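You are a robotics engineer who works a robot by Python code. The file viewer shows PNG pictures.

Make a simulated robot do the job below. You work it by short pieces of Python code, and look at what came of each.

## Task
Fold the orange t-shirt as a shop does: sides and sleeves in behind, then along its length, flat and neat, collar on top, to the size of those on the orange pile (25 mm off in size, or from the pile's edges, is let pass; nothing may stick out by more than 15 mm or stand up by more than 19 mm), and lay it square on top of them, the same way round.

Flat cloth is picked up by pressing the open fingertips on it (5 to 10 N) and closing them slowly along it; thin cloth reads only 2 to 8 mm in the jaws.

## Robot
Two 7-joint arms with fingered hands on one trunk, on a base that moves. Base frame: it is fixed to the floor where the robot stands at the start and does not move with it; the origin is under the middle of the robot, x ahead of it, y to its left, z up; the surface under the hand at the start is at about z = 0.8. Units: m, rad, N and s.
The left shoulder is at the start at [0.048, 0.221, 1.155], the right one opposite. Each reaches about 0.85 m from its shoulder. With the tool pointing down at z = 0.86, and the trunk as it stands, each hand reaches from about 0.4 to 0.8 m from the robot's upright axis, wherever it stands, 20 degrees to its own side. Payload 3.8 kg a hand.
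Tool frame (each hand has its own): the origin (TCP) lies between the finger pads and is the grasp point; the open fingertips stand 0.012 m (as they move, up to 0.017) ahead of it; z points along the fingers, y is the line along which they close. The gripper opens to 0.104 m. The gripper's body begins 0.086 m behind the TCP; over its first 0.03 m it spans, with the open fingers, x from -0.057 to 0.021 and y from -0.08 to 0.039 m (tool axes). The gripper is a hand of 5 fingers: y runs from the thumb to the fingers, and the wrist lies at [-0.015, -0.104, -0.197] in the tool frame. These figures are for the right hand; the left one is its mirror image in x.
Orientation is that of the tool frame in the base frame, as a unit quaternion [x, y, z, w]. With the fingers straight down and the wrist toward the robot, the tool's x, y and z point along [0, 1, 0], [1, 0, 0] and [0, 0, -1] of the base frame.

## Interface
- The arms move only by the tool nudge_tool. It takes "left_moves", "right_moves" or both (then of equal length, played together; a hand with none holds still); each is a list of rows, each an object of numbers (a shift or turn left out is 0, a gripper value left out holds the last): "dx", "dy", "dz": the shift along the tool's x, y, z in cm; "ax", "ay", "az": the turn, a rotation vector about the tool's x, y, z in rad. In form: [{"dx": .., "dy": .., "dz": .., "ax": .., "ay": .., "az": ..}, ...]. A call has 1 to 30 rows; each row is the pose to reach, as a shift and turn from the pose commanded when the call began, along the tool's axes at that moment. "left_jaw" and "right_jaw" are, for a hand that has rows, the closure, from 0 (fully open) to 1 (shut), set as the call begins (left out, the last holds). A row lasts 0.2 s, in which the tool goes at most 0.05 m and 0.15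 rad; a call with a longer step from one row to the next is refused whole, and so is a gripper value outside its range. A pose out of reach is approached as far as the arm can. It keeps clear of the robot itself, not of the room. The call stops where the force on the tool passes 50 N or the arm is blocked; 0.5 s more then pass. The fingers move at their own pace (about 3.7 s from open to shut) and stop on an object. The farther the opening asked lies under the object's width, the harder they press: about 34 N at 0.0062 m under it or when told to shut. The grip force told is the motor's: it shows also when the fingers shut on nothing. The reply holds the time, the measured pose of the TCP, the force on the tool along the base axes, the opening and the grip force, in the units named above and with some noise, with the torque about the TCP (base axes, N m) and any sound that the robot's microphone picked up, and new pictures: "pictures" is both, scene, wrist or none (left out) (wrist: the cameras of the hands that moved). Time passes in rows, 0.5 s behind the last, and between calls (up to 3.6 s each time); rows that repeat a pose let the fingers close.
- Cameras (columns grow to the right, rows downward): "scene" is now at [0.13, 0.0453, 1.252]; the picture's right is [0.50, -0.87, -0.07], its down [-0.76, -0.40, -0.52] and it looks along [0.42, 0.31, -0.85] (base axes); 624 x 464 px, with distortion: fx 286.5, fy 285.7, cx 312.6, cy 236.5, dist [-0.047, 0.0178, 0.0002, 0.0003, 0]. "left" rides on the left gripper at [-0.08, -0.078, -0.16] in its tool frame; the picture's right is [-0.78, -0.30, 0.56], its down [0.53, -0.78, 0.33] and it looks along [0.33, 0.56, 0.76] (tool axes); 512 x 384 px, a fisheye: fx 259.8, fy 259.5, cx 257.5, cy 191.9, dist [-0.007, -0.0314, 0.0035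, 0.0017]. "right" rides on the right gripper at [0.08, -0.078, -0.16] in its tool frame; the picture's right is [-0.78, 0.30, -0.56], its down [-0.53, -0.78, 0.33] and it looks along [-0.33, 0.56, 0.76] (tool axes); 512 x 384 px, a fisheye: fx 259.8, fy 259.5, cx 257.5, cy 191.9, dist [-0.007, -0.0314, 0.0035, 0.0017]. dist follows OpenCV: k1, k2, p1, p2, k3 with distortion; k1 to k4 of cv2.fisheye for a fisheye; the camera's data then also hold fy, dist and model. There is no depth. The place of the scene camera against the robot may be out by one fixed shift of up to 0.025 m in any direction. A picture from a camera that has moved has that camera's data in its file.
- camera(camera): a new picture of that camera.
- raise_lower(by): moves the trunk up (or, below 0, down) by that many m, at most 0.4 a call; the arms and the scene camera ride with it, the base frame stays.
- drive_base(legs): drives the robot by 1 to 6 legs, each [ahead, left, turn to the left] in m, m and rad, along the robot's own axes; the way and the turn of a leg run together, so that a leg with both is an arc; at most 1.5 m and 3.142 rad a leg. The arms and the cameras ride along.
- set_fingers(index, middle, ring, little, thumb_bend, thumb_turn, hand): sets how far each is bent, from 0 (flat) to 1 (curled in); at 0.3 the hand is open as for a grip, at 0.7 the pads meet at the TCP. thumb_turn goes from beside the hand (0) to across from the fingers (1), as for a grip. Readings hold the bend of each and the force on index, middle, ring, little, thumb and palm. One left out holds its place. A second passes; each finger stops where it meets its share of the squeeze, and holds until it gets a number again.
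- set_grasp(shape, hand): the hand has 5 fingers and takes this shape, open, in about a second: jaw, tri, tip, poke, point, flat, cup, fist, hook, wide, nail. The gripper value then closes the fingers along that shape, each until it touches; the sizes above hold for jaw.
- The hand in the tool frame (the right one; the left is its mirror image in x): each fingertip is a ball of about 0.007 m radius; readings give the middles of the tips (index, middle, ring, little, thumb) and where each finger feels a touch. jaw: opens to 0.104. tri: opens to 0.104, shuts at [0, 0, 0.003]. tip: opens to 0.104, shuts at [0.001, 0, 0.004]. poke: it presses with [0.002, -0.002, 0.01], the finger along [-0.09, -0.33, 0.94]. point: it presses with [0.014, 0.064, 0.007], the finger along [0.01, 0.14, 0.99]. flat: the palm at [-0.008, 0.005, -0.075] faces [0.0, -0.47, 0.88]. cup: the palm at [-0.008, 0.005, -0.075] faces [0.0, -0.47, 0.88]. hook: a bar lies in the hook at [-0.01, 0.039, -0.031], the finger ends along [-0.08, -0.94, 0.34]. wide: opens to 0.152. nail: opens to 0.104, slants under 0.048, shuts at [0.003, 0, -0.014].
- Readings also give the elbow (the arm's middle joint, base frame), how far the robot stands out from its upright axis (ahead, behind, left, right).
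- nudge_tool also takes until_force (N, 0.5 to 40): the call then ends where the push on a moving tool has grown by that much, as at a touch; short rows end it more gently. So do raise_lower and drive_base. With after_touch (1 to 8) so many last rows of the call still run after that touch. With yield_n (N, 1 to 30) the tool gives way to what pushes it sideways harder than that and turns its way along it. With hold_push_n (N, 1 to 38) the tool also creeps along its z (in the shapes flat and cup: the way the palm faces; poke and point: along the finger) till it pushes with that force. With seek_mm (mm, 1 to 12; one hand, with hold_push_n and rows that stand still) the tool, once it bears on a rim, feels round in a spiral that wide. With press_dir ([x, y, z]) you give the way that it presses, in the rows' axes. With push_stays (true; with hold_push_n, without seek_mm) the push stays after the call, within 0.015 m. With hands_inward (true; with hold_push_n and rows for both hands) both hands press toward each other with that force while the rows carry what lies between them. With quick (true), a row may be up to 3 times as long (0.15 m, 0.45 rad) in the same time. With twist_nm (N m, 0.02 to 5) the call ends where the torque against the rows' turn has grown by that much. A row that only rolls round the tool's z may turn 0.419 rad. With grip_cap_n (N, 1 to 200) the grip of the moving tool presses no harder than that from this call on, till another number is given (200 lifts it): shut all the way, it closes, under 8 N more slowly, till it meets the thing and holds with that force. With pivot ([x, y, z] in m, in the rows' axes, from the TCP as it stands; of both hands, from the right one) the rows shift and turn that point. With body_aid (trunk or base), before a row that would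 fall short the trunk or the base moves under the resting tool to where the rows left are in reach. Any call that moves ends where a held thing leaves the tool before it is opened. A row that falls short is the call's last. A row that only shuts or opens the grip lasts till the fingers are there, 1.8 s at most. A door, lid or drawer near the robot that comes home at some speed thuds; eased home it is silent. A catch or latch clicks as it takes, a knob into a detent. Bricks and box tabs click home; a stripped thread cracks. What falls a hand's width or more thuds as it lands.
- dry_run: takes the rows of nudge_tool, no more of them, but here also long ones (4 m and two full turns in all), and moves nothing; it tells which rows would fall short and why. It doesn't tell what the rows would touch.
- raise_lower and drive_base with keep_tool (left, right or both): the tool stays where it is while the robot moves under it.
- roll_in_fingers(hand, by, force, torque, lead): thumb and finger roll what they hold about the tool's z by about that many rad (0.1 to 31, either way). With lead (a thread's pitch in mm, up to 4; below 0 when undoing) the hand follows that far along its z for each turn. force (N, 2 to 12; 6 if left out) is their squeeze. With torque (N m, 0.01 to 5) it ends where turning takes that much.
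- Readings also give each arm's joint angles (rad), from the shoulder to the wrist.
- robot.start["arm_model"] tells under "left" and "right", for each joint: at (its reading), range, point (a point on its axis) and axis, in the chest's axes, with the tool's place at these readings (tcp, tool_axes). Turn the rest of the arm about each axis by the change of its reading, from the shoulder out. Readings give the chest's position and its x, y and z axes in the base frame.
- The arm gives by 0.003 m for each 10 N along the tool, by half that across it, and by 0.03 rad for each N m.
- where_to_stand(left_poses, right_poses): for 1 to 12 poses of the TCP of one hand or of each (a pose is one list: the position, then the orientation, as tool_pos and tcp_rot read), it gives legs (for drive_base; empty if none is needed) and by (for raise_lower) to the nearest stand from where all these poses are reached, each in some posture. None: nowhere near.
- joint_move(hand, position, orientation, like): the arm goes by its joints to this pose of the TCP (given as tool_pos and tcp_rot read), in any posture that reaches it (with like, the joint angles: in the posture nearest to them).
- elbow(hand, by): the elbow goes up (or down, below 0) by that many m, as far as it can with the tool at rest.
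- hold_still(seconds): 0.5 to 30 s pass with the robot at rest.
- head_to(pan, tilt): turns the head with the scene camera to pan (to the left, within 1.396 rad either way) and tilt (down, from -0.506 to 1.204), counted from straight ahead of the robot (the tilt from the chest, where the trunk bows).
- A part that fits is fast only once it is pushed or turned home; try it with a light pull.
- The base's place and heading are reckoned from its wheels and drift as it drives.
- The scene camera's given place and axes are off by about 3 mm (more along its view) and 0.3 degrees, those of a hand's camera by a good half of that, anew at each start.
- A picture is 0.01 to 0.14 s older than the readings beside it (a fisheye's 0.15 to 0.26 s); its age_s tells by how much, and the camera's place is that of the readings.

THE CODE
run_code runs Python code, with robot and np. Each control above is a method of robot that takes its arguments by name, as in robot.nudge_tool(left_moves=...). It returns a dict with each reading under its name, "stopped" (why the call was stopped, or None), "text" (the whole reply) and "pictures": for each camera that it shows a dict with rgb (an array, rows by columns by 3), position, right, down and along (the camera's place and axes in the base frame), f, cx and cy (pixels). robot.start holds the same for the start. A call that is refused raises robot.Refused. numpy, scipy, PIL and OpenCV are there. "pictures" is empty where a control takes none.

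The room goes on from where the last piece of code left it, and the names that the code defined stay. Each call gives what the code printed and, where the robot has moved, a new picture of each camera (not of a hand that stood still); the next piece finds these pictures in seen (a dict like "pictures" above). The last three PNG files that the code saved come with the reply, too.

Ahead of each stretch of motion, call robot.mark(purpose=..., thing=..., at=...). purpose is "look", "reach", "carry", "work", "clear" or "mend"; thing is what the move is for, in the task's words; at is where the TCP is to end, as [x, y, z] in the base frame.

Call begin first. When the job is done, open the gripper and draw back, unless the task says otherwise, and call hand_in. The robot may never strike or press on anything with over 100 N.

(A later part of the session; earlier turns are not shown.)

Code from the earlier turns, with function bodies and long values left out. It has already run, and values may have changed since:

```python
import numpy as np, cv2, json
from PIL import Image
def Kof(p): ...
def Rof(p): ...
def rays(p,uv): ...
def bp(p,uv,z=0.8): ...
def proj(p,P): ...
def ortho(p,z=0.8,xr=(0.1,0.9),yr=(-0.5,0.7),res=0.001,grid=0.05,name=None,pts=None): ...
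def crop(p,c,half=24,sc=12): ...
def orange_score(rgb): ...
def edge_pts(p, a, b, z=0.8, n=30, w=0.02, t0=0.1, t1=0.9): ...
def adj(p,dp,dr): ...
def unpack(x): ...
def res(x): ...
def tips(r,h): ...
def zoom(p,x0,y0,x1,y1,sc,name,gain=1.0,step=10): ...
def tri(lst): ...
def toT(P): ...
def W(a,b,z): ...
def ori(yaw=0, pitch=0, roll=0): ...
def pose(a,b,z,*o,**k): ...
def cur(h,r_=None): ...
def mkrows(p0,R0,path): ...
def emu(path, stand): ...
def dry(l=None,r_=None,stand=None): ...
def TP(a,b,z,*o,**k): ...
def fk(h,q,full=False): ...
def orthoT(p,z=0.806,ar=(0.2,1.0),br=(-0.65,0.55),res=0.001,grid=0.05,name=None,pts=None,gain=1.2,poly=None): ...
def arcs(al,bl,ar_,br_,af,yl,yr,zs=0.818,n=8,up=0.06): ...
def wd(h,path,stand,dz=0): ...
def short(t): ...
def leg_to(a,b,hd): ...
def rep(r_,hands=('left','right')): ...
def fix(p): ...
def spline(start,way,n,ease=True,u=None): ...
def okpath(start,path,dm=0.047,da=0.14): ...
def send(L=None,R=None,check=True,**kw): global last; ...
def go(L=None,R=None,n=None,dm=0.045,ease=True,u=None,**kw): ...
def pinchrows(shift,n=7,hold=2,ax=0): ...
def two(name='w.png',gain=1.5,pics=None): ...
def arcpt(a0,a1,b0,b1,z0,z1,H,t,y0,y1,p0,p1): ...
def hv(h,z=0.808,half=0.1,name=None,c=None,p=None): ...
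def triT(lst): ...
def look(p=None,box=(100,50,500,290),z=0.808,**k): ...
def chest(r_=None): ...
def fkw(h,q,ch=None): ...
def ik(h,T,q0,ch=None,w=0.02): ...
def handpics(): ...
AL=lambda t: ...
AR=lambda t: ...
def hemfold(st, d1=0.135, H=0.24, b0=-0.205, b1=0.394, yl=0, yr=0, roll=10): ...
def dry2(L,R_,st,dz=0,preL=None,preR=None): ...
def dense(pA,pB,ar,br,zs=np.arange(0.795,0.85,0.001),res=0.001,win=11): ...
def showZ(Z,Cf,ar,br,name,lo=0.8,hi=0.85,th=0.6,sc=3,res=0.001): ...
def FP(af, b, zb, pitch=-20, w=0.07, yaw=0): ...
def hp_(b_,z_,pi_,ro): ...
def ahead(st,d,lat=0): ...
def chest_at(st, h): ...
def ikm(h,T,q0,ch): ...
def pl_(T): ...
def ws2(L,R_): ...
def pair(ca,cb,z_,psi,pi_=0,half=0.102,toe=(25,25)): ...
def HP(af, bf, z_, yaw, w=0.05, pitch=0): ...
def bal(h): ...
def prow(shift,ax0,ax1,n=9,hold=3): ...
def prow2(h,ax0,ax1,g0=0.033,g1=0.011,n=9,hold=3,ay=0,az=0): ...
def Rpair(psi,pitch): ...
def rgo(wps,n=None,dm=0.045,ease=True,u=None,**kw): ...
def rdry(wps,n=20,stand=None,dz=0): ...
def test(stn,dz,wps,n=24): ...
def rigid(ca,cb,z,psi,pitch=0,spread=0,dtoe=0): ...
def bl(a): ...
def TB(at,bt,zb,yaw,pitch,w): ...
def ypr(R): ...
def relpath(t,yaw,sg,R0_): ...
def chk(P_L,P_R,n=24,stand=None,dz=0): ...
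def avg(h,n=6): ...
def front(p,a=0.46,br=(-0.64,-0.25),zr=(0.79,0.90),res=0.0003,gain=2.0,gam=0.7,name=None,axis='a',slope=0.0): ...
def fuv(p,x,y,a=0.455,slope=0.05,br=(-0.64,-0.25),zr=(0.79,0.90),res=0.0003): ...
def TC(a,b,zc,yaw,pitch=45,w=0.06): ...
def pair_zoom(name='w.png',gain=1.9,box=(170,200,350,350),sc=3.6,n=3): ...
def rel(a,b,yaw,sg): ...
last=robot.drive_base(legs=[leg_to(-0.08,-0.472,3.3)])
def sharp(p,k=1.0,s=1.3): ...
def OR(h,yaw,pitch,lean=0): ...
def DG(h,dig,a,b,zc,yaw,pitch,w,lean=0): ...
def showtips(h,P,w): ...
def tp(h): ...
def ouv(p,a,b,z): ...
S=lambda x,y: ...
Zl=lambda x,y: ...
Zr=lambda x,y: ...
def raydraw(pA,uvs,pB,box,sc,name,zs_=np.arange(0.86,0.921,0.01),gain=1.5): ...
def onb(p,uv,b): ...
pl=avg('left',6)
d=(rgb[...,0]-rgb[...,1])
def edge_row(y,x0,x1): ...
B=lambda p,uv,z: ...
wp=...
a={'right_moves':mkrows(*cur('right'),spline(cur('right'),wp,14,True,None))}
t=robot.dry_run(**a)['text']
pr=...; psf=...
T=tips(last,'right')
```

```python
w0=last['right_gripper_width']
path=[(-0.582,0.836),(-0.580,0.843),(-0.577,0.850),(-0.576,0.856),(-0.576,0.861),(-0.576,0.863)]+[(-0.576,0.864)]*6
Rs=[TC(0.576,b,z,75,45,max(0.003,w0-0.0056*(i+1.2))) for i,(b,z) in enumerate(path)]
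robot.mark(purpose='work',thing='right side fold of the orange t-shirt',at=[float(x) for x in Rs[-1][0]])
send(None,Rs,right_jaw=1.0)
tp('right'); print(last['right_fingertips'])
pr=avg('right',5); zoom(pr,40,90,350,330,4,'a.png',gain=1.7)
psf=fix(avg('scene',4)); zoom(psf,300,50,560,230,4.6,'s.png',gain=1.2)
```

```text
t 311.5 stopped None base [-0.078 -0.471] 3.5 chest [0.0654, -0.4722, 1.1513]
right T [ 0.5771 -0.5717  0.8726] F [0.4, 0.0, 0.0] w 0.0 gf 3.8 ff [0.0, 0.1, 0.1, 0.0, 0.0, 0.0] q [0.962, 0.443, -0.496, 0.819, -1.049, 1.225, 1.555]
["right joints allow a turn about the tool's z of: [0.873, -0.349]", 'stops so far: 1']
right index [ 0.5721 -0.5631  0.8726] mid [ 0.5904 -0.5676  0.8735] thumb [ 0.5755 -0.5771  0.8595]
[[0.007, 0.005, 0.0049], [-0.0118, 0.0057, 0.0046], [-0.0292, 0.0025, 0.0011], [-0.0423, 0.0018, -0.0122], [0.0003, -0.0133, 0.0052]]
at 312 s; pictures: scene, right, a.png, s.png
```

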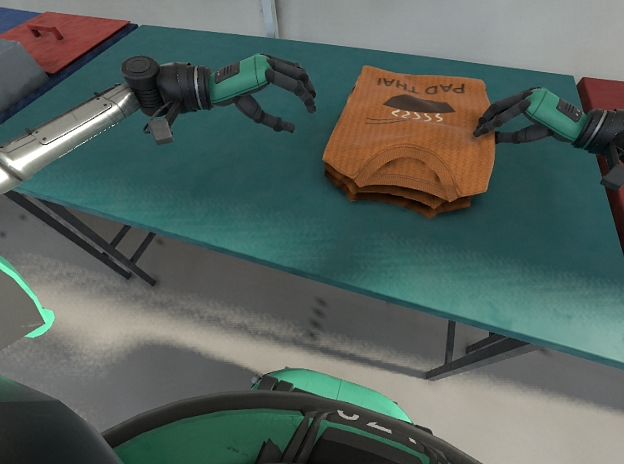

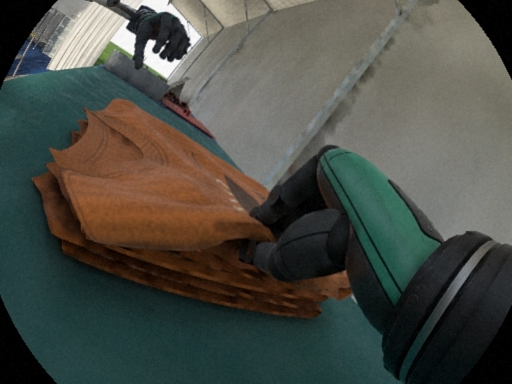

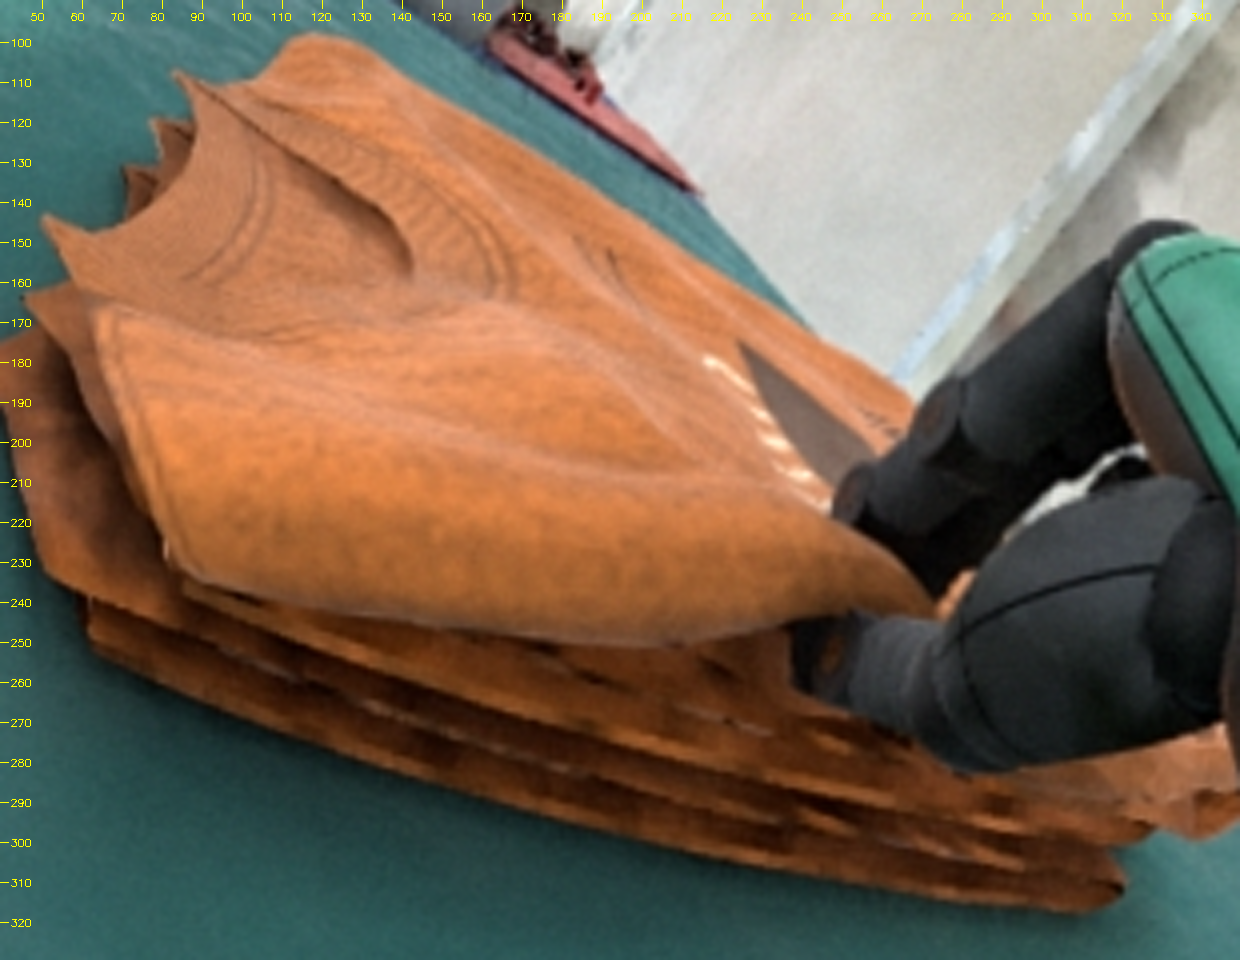

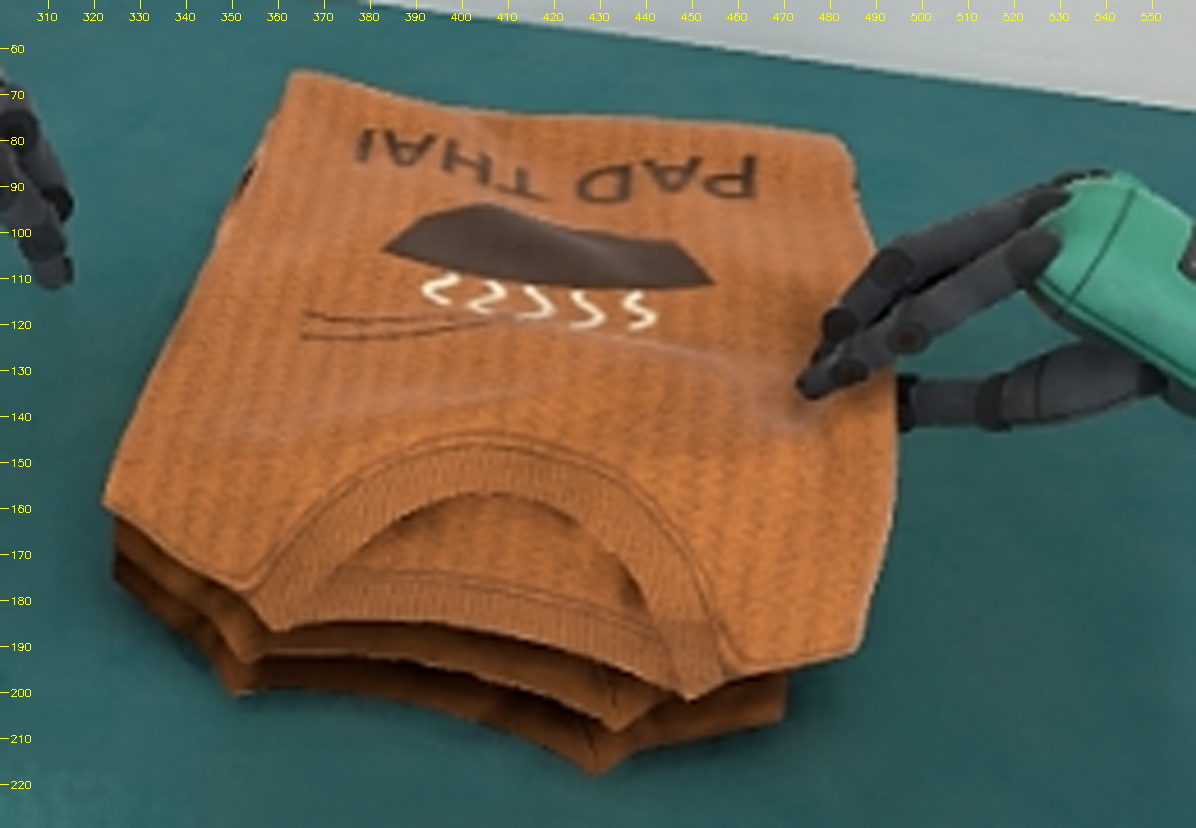

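```python
seq=[(0.577,-0.570,0.880),(0.573,-0.564,0.884),(0.571,-0.559,0.884),(0.577,-0.555,0.884),(0.583,-0.552,0.884),(0.583,-0.551,0.884),(0.577,-0.550,0.883),(0.571,-0.549,0.882),(0.571,-0.549,0.881),(0.577,-0.549,0.880),(0.582,-0.549,0.880),(0.581,-0.549,0.880),(0.577,-0.549,0.880)]
Rs=[TP(a_,b_,z_,75,45) for a_,b_,z_ in seq]
robot.mark(purpose='work',thing='right side fold of the orange t-shirt',at=[float(x) for x in Rs[-1][0]])
send(None,Rs)
tp('right'); print(last['right_fingertips'])
pr=avg('right',5); zoom(pr,40,90,350,330,4,'a.png',gain=1.7)
pl=avg('left',5); zoom(pl,200,130,420,330,4.5,'b.png',gain=1.8)
psf=fix(avg('scene',4)); zoom(psf,300,50,560,230,4.6,'s.png',gain=1.2)
```

```text
t 315.2 stopped None base [-0.078 -0.471] 3.5 chest [0.0655, -0.4723, 1.1508]
right T [ 0.5766 -0.5494  0.8806] F [0.2, -0.3, -0.4] w 0.0 gf 24.3 ff [0.1, 0.0, 0.0, 0.1, 0.0, 0.0] q [0.941, 0.422, -0.482, 0.888, -1.091, 1.175, 1.621]
["right joints allow a turn about the tool's z of: [0.698, -0.349]", 'stops so far: 1']
right index [ 0.5719 -0.5401  0.8814] mid [ 0.5906 -0.5455  0.8801] thumb [ 0.5753 -0.5533  0.8698]
[[0.007, 0.006, 0.0049], [-0.0125, 0.005, 0.0056], [-0.0292, 0.0025, 0.0011], [-0.0436, 0.0011, -0.012], [0.0002, -0.0106, 0.0047]]
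at 315 s; pictures: scene, right, a.png, b.png, s.png
```

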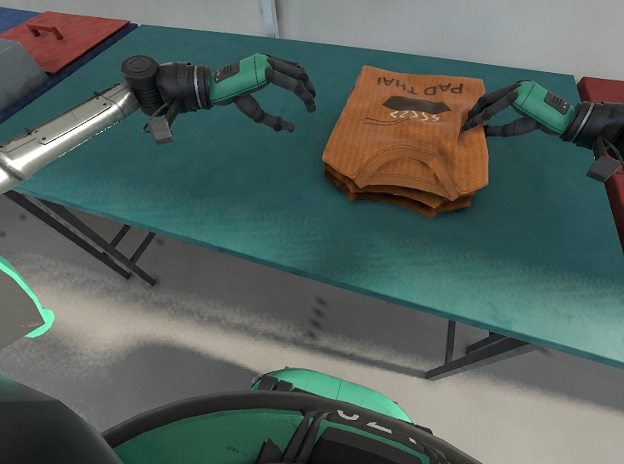

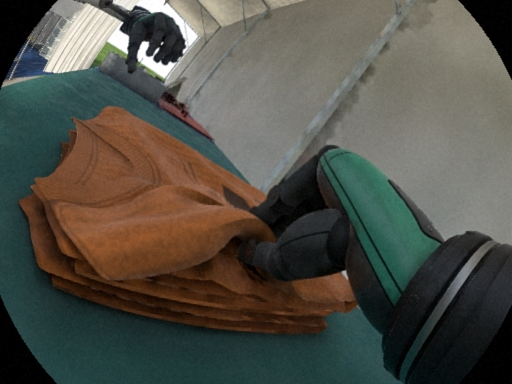

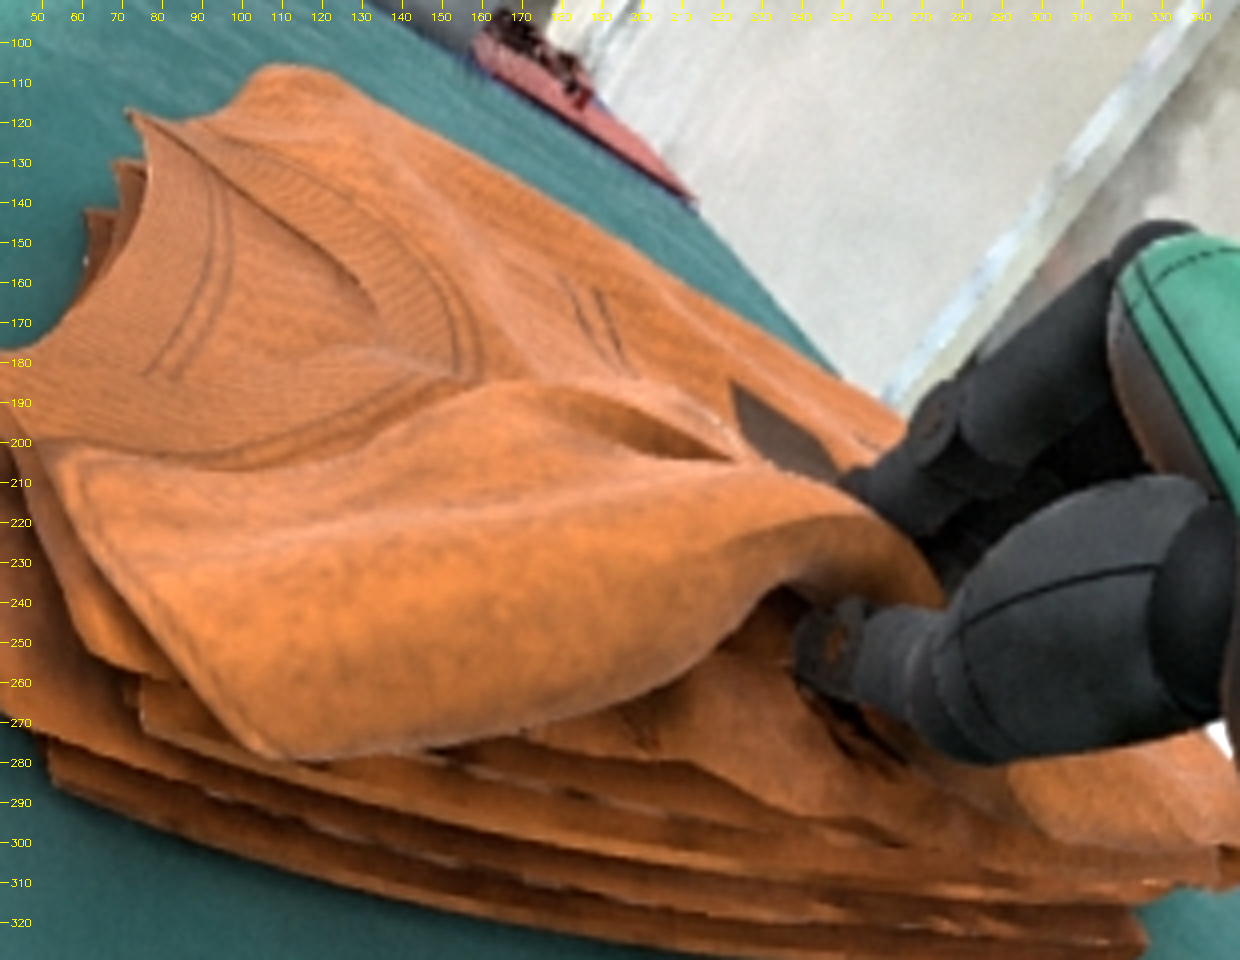

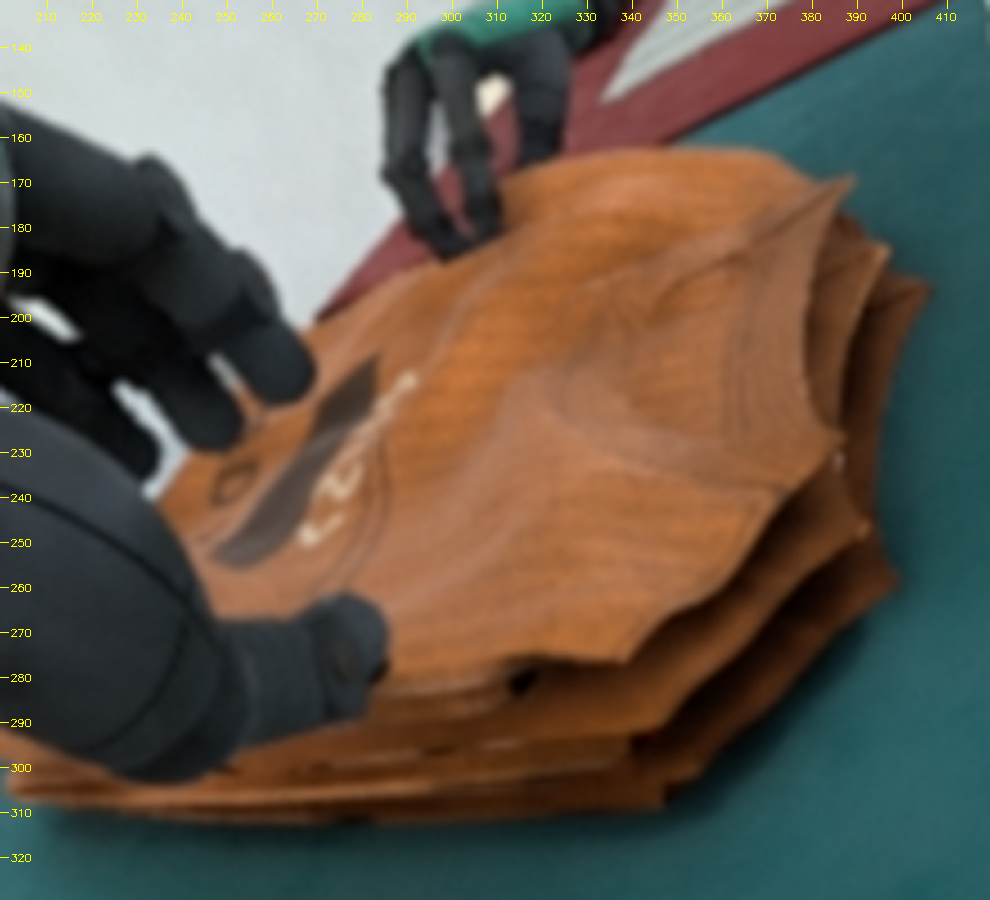

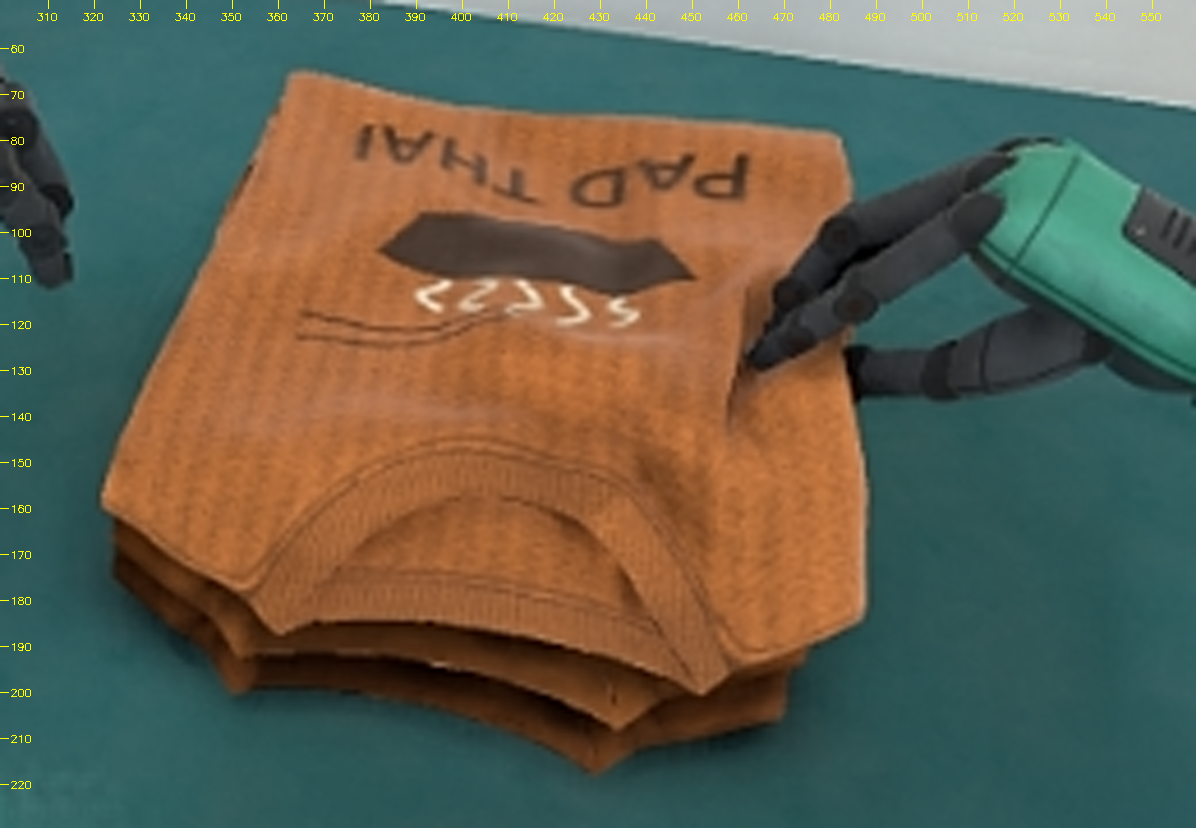

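```python
Rs=[]
for i in range(8):
    w=min(0.045,0.001+0.0056*(i+1.0))
    Rs.append(TC(0.575,-0.554,0.869-0.0004*i,75,45,w))
for b_,z_ in [(-0.560,0.865),(-0.570,0.862),(-0.582,0.854),(-0.596,0.846),(-0.612,0.846),(-0.626,0.858),(-0.634,0.878),(-0.637,0.895)]:
    Rs.append(TC(0.575+0.25*(b_+0.554),b_,z_,75,45,0.045))
robot.mark(purpose='clear',thing='right side fold of the orange t-shirt',at=[float(x) for x in Rs[-1][0]])
send(None,Rs,right_jaw=0.57)
tp('right')
pr=avg('right',5); zoom(pr,40,120,350,350,4,'a.png',gain=1.7)
pl=avg('left',5); zoom(pl,200,130,420,330,4.5,'b.png',gain=1.8)
psf=fix(avg('scene',5)); zoom(psf,300,50,560,230,4.6,'s.png',gain=1.2)
def outline():
    global d
    d=(psf['rgb'][...,0]-psf['rgb'][...,1])
    for y in range(85,190,10):
        x=edge_row(y,472,502); print('R',y,round(x,1),[B(psf,(x,y),z) for z in (0.855,)])
    for y in range(70,160,10):
        xc=int(362-(y-66)*41/93); x=edge_row(y,xc-14,xc+12); print('L',y,round(x,1),[B(psf,(x,y),z) for z in (0.865,)])
outline()
```

```text
t 318.9 stopped None base [-0.078 -0.471] 3.5 chest [0.0655, -0.4723, 1.1508]
right T [ 0.5602 -0.6189  0.9182] F [0.8, -0.6, -0.6] w 0.0452 gf 0.1 ff [0.0, 0.1, 0.0, 0.0, 0.0, 0.0] q [0.913, 0.59, -0.442, 1.009, -1.026, 1.262, 1.691]
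["right joints allow a turn about the tool's z of: [0.873, -0.524]", 'stops so far: 1']
right index [ 0.5596 -0.5952  0.9351] mid [ 0.5766 -0.5996  0.9355] thumb [ 0.5552 -0.6388  0.8946]
R 85 483.8 [array([ 0.7774, -0.5715])]
R 95 485.4 [array([ 0.7377, -0.5766])]
R 105 487.9 [array([ 0.7012, -0.583 ])]
R 115 487.9 [array([ 0.6653, -0.5843])]
R 125 488.2 [array([ 0.6317, -0.5862])]
R 135 491.3 [array([ 0.6019, -0.593 ])]
R 145 492.3 [array([ 0.5724, -0.5957])]
R 155 492.4 [array([ 0.544 , -0.5968])]
R 165 492.0 [array([ 0.5168, -0.5971])]
R 175 489.0 [array([ 0.4896, -0.5929])]
R 185 486.4 [array([ 0.4639, -0.5898])]
L 70 361.2 [array([ 0.7371, -0.2945])]
L 80 356.3 [array([ 0.6919, -0.2951])]
L 90 351.2 [array([ 0.6496, -0.2954])]
L 100 346.8 [array([ 0.6105, -0.297 ])]
L 110 342.3 [array([ 0.5738, -0.2983])]
L 120 337.5 [array([ 0.5392, -0.299 ])]
L 130 332.2 [array([ 0.5063, -0.2987])]
L 140 327.9 [array([ 0.4758, -0.3001])]
L 150 323.8 [array([ 0.4472, -0.302 ])]
at 319 s; pictures: scene, right, a.png, b.png, s.png
```

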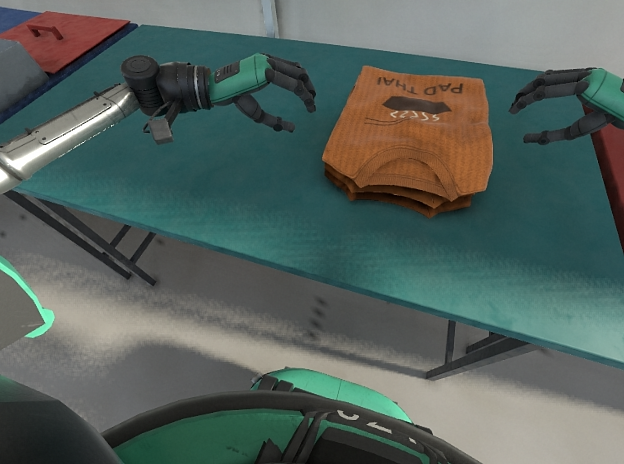

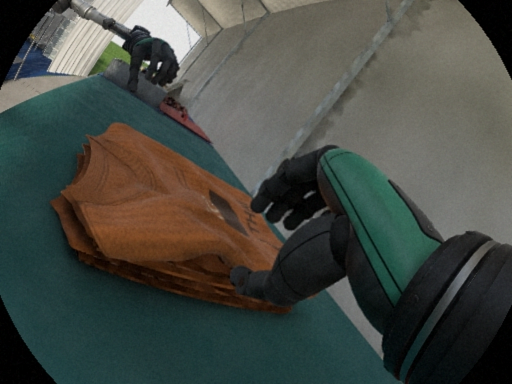

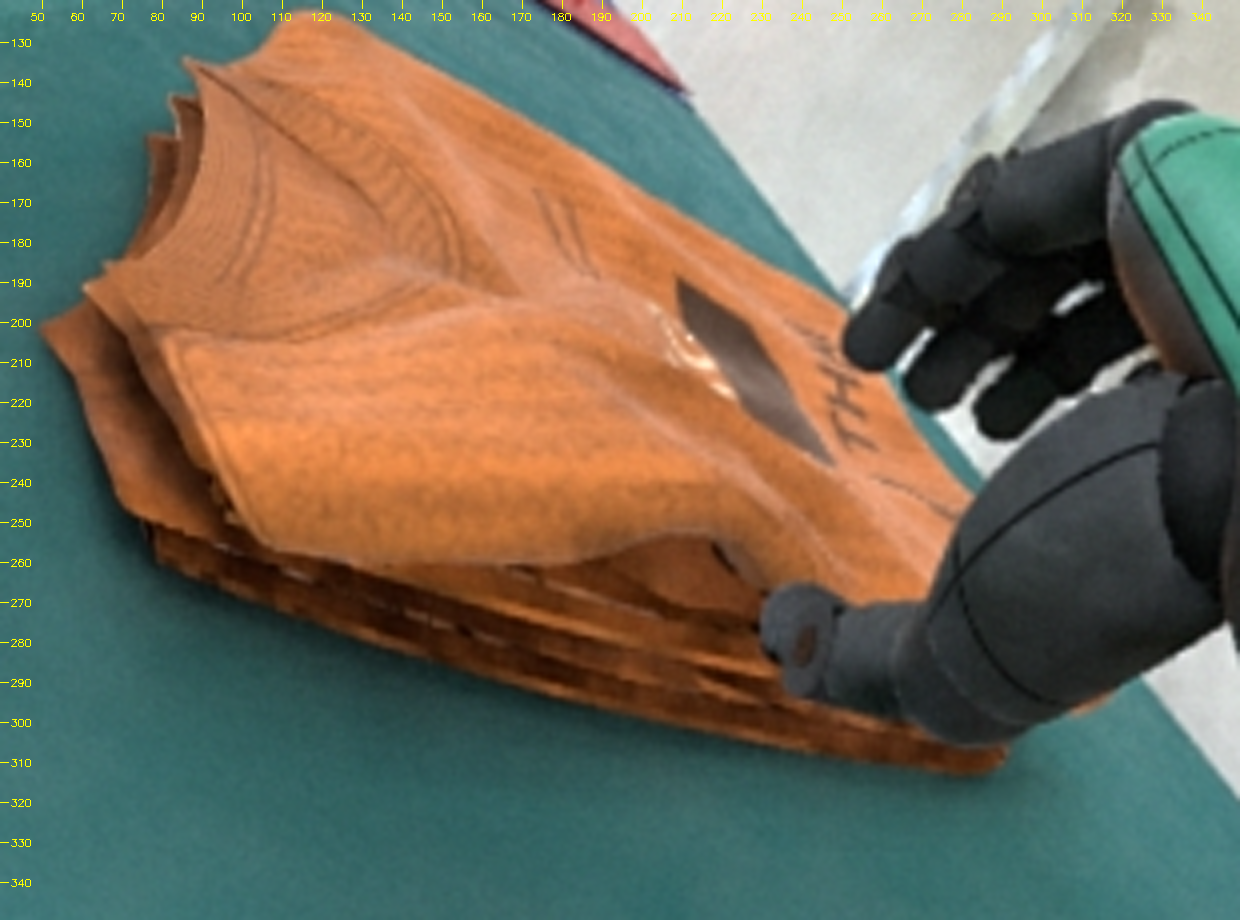

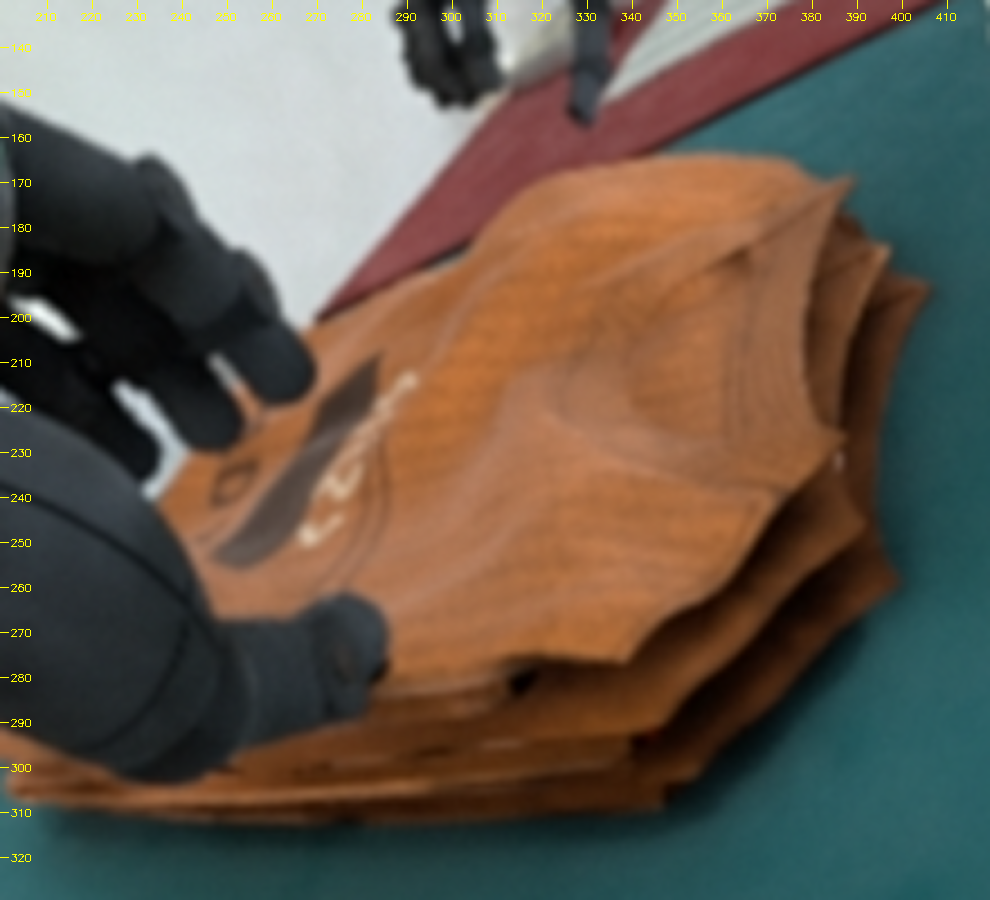

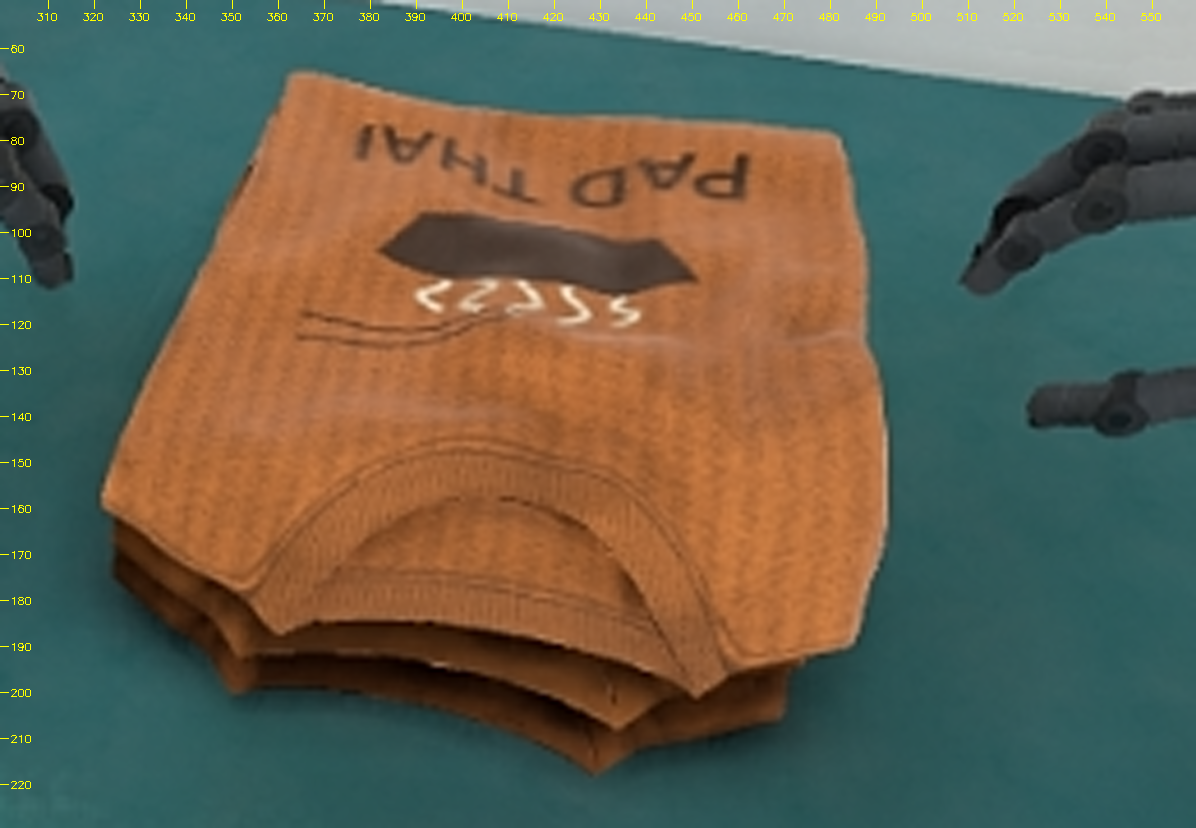

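```python
prA=avg('right',8)
P=TP(0.560,-0.615,0.975,72,42)
robot.mark(purpose='clear',thing='right side fold of the orange t-shirt',at=[float(x) for x in P[0]])
go(None,[P],n=4)
prB=avg('right',8)
zs=np.arange(0.835,0.90,0.001)
ar=(0.39,0.79); br=(-0.62,-0.28)
Z,Cf=dense(prA,prB,ar,br,zs=zs,win=15); showZ(Z,Cf,ar,br,'a.png',lo=0.835,hi=0.895,th=0.45,sc=3)
print(toT(prA['position']),prA['position'][2],toT(prB['position']),prB['position'][2])
```

```text
t 320.1 stopped None base [-0.078 -0.471] 3.5 chest [0.0654, -0.4723, 1.1509]
right T [ 0.5591 -0.6142  0.9756] F [0.1, -0.4, -0.1] w 0.0452 gf 0.0 ff [0.1, 0.0, 0.1, 0.0, 0.0, 0.0] q [0.937, 0.677, -0.463, 1.211, -1.066, 1.157, 1.909]
["right joints allow a turn about the tool's z of: [0.698, -0.873]", 'stops so far: 1']
[ 0.4387 -0.7589] 0.9778 [ 0.4313 -0.745 ] 1.0425
at 320 s; pictures: scene, right, a.png
```

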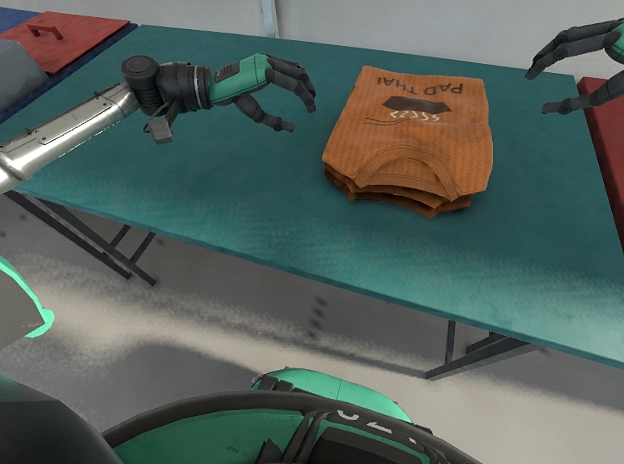

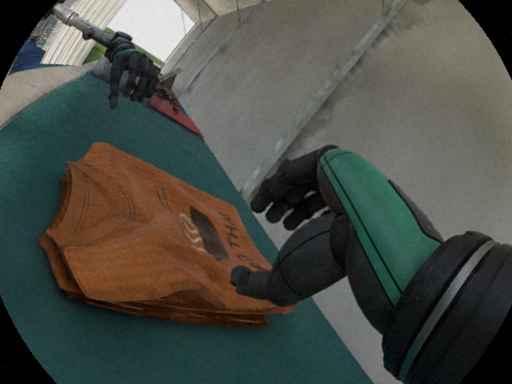

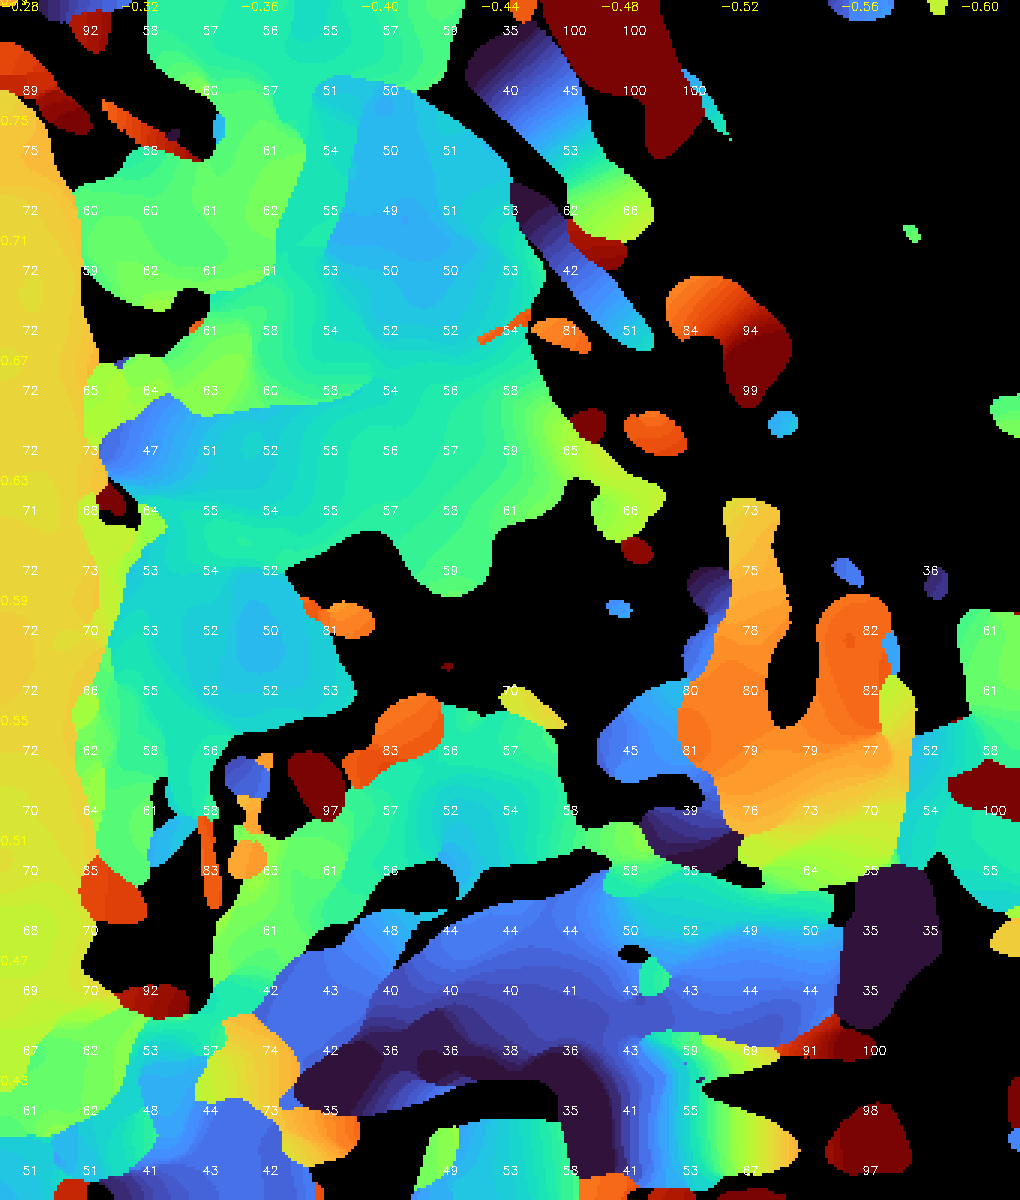

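```python
robot.mark(purpose='reach',thing='hump on the orange t-shirt',at=[float(x) for x in W(0.56,-0.54,0.85)])
last=robot.set_grasp(shape='flat',hand='right')
print(last['right_fingertips'],last['right_bend'])
Tt=np.array(last['right_fingertips']); n=np.array([0,-0.47,0.88]); n/=np.linalg.norm(n)
print('depth along the palm normal, tips:',(Tt@n).round(4),'palm',np.array([-0.008,0.005,-0.075])@n)
pl=avg('left',4); zoom(pl,230,20,430,230,4.5,'b.png',gain=1.8)
pr=avg('right',3); Image.fromarray(np.clip(pr['rgb']*1.6,0,255).astype(np.uint8)).resize((1024,768)).save('a.png')
```

```text
[[0.0123, 0.0938, -0.0219], [-0.0109, 0.0992, -0.0126], [-0.0316, 0.0915, -0.0173], [-0.0539, 0.0713, -0.0306], [0.0465, 0.0521, -0.0453]] [0.03, 0.05, 0.06, 0.07, 0.34, 0.16]
depth along the palm normal, tips: [-0.0635 -0.0578 -0.0584 -0.0606 -0.0645] palm -0.06851119092106549
at 321 s; pictures: scene, right, b.png, a.png
```

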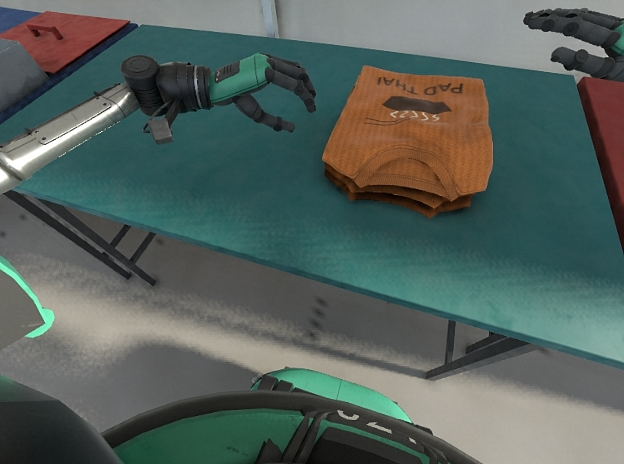

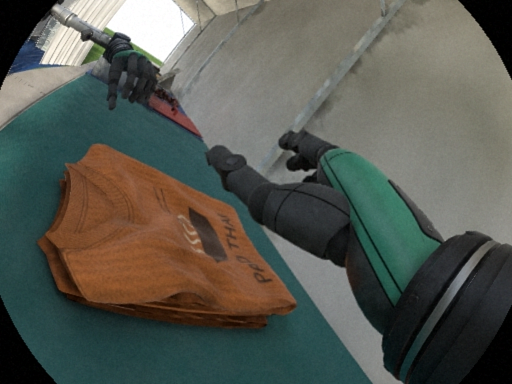

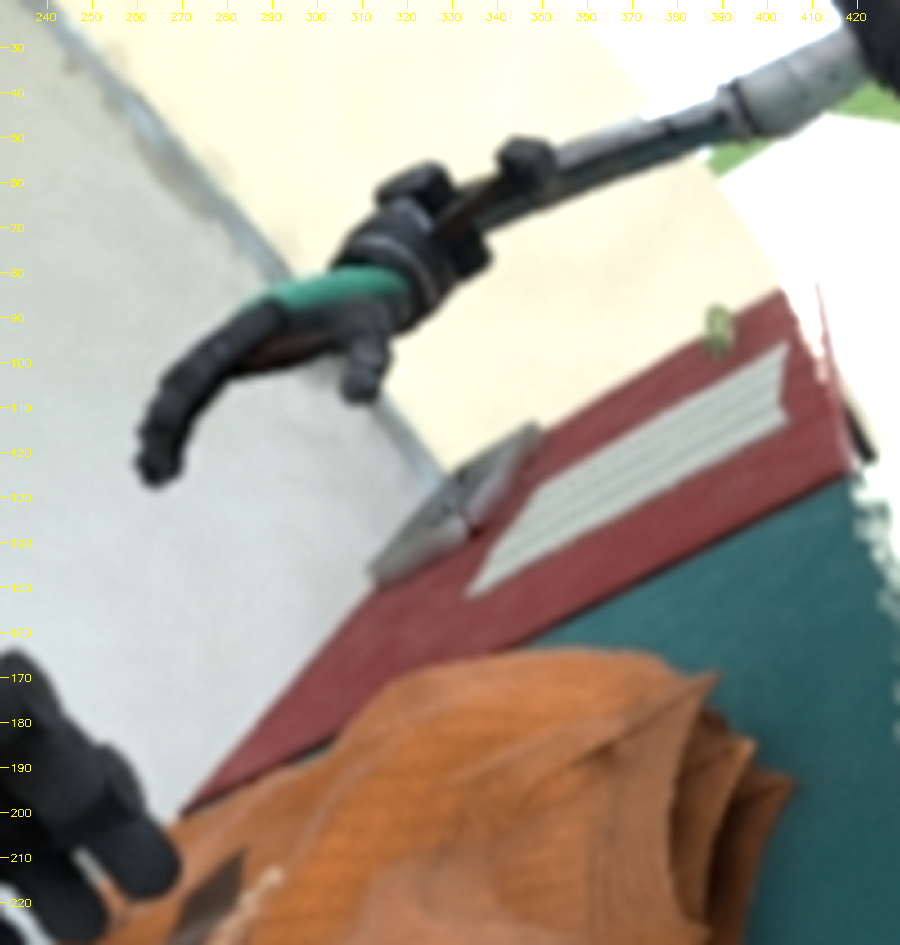

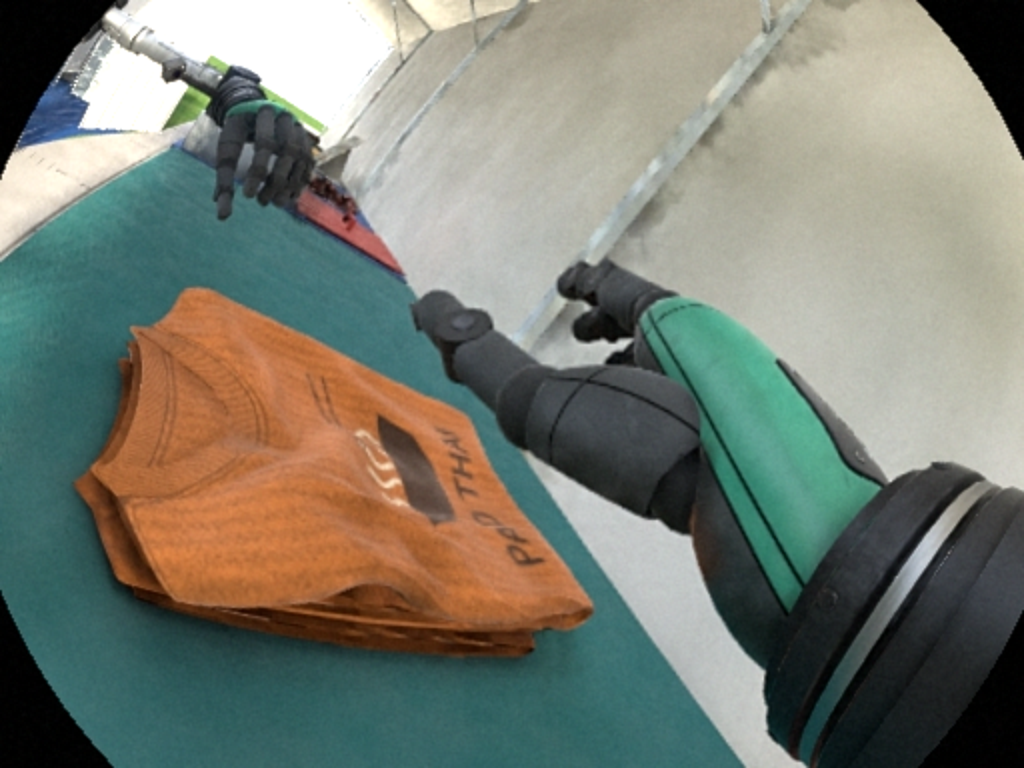

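```python
last=robot.set_fingers(index=0,middle=0,ring=0,little=0,thumb_bend=0.15,thumb_turn=0.0,hand='right')
print(last['right_fingertips'],last['right_bend'])
Tt=np.array(last['right_fingertips']); print('depth',(Tt@n).round(4))
def PALM(h,a,b,z,yaw,pitch=28,lean=0):
    R=OR(h,yaw,pitch,lean); sx=-1 if h=='left' else 1
    return (W(a,b,z)-R@np.array([-0.008*sx,0.005,-0.075]),R)
def showhand(h,P):
    Tt=np.array(last[h+'_fingertips']); sx=-1 if h=='left' else 1
    for nm,v in list(zip('imrlt',Tt))+[('wrist',np.array([-0.015*sx,-0.104,-0.197])),('cam',np.array([0.08*sx,-0.078,-0.16]))]:
        X=P[0]+P[1]@v; print(' ',nm,np.r_[toT(X),X[2]].round(3),end='')
    print()
for yw in (40,55,70):
    P=PALM('right',0.555,-0.545,0.868,yw,29); showhand('right',P)
    print(robot.dry_run(right_moves=mkrows(*cur('right'),spline(cur('right'),[PALM('right',0.555,-0.55,0.92,yw,29),P],12,True,None)))['text'][:120])
pl=avg('left',4); zoom(pl,230,20,430,230,4.5,'b.png',gain=1.8)
```

```text
[[0.0114, 0.0954, -0.0244], [-0.011, 0.1063, -0.0191], [-0.0322, 0.0975, -0.0236], [-0.0534, 0.0721, -0.0334], [0.1051, -0.0108, -0.071]] [0.01, 0.0, 0.0, 0.02, 0.32, 0.01]
depth [-0.0665 -0.0669 -0.0668 -0.0634 -0.0575]
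  i [ 0.622 -0.464  0.868]  m [ 0.646 -0.473  0.868]  r [ 0.652 -0.496  0.868]  l [ 0.645 -0.529  0.864]  t [ 0.473 -0.466  0.857]  wrist [ 0.441 -0.65   0.922]  cam [ 0.411 -0.551  0.902]
every row is in reach
right fingertips at the last pose, as now bent (base frame): [[0.725, -0.28, 0.868], [0.75, -0.283
  i [ 0.599 -0.449  0.868]  m [ 0.624 -0.452  0.868]  r [ 0.636 -0.472  0.868]  l [ 0.637 -0.506  0.864]  t [ 0.456 -0.49   0.857]  wrist [ 0.472 -0.676  0.922]  cam [ 0.418 -0.588  0.902]
every row is in reach
right fingertips at the last pose, as now bent (base frame): [[0.699, -0.272, 0.868], [0.723, -0.2
  i [ 0.572 -0.441  0.868]  m [ 0.597 -0.437  0.868]  r [ 0.614 -0.454  0.868]  l [ 0.625 -0.486  0.864]  t [ 0.445 -0.517  0.857]  wrist [ 0.509 -0.693  0.922]  cam [ 0.433 -0.622  0.902]
every row is in reach
right fingertips at the last pose, as now bent (base frame): [[0.671, -0.271, 0.868], [0.694, -0.2
at 322 s; pictures: scene, right, b.png
```

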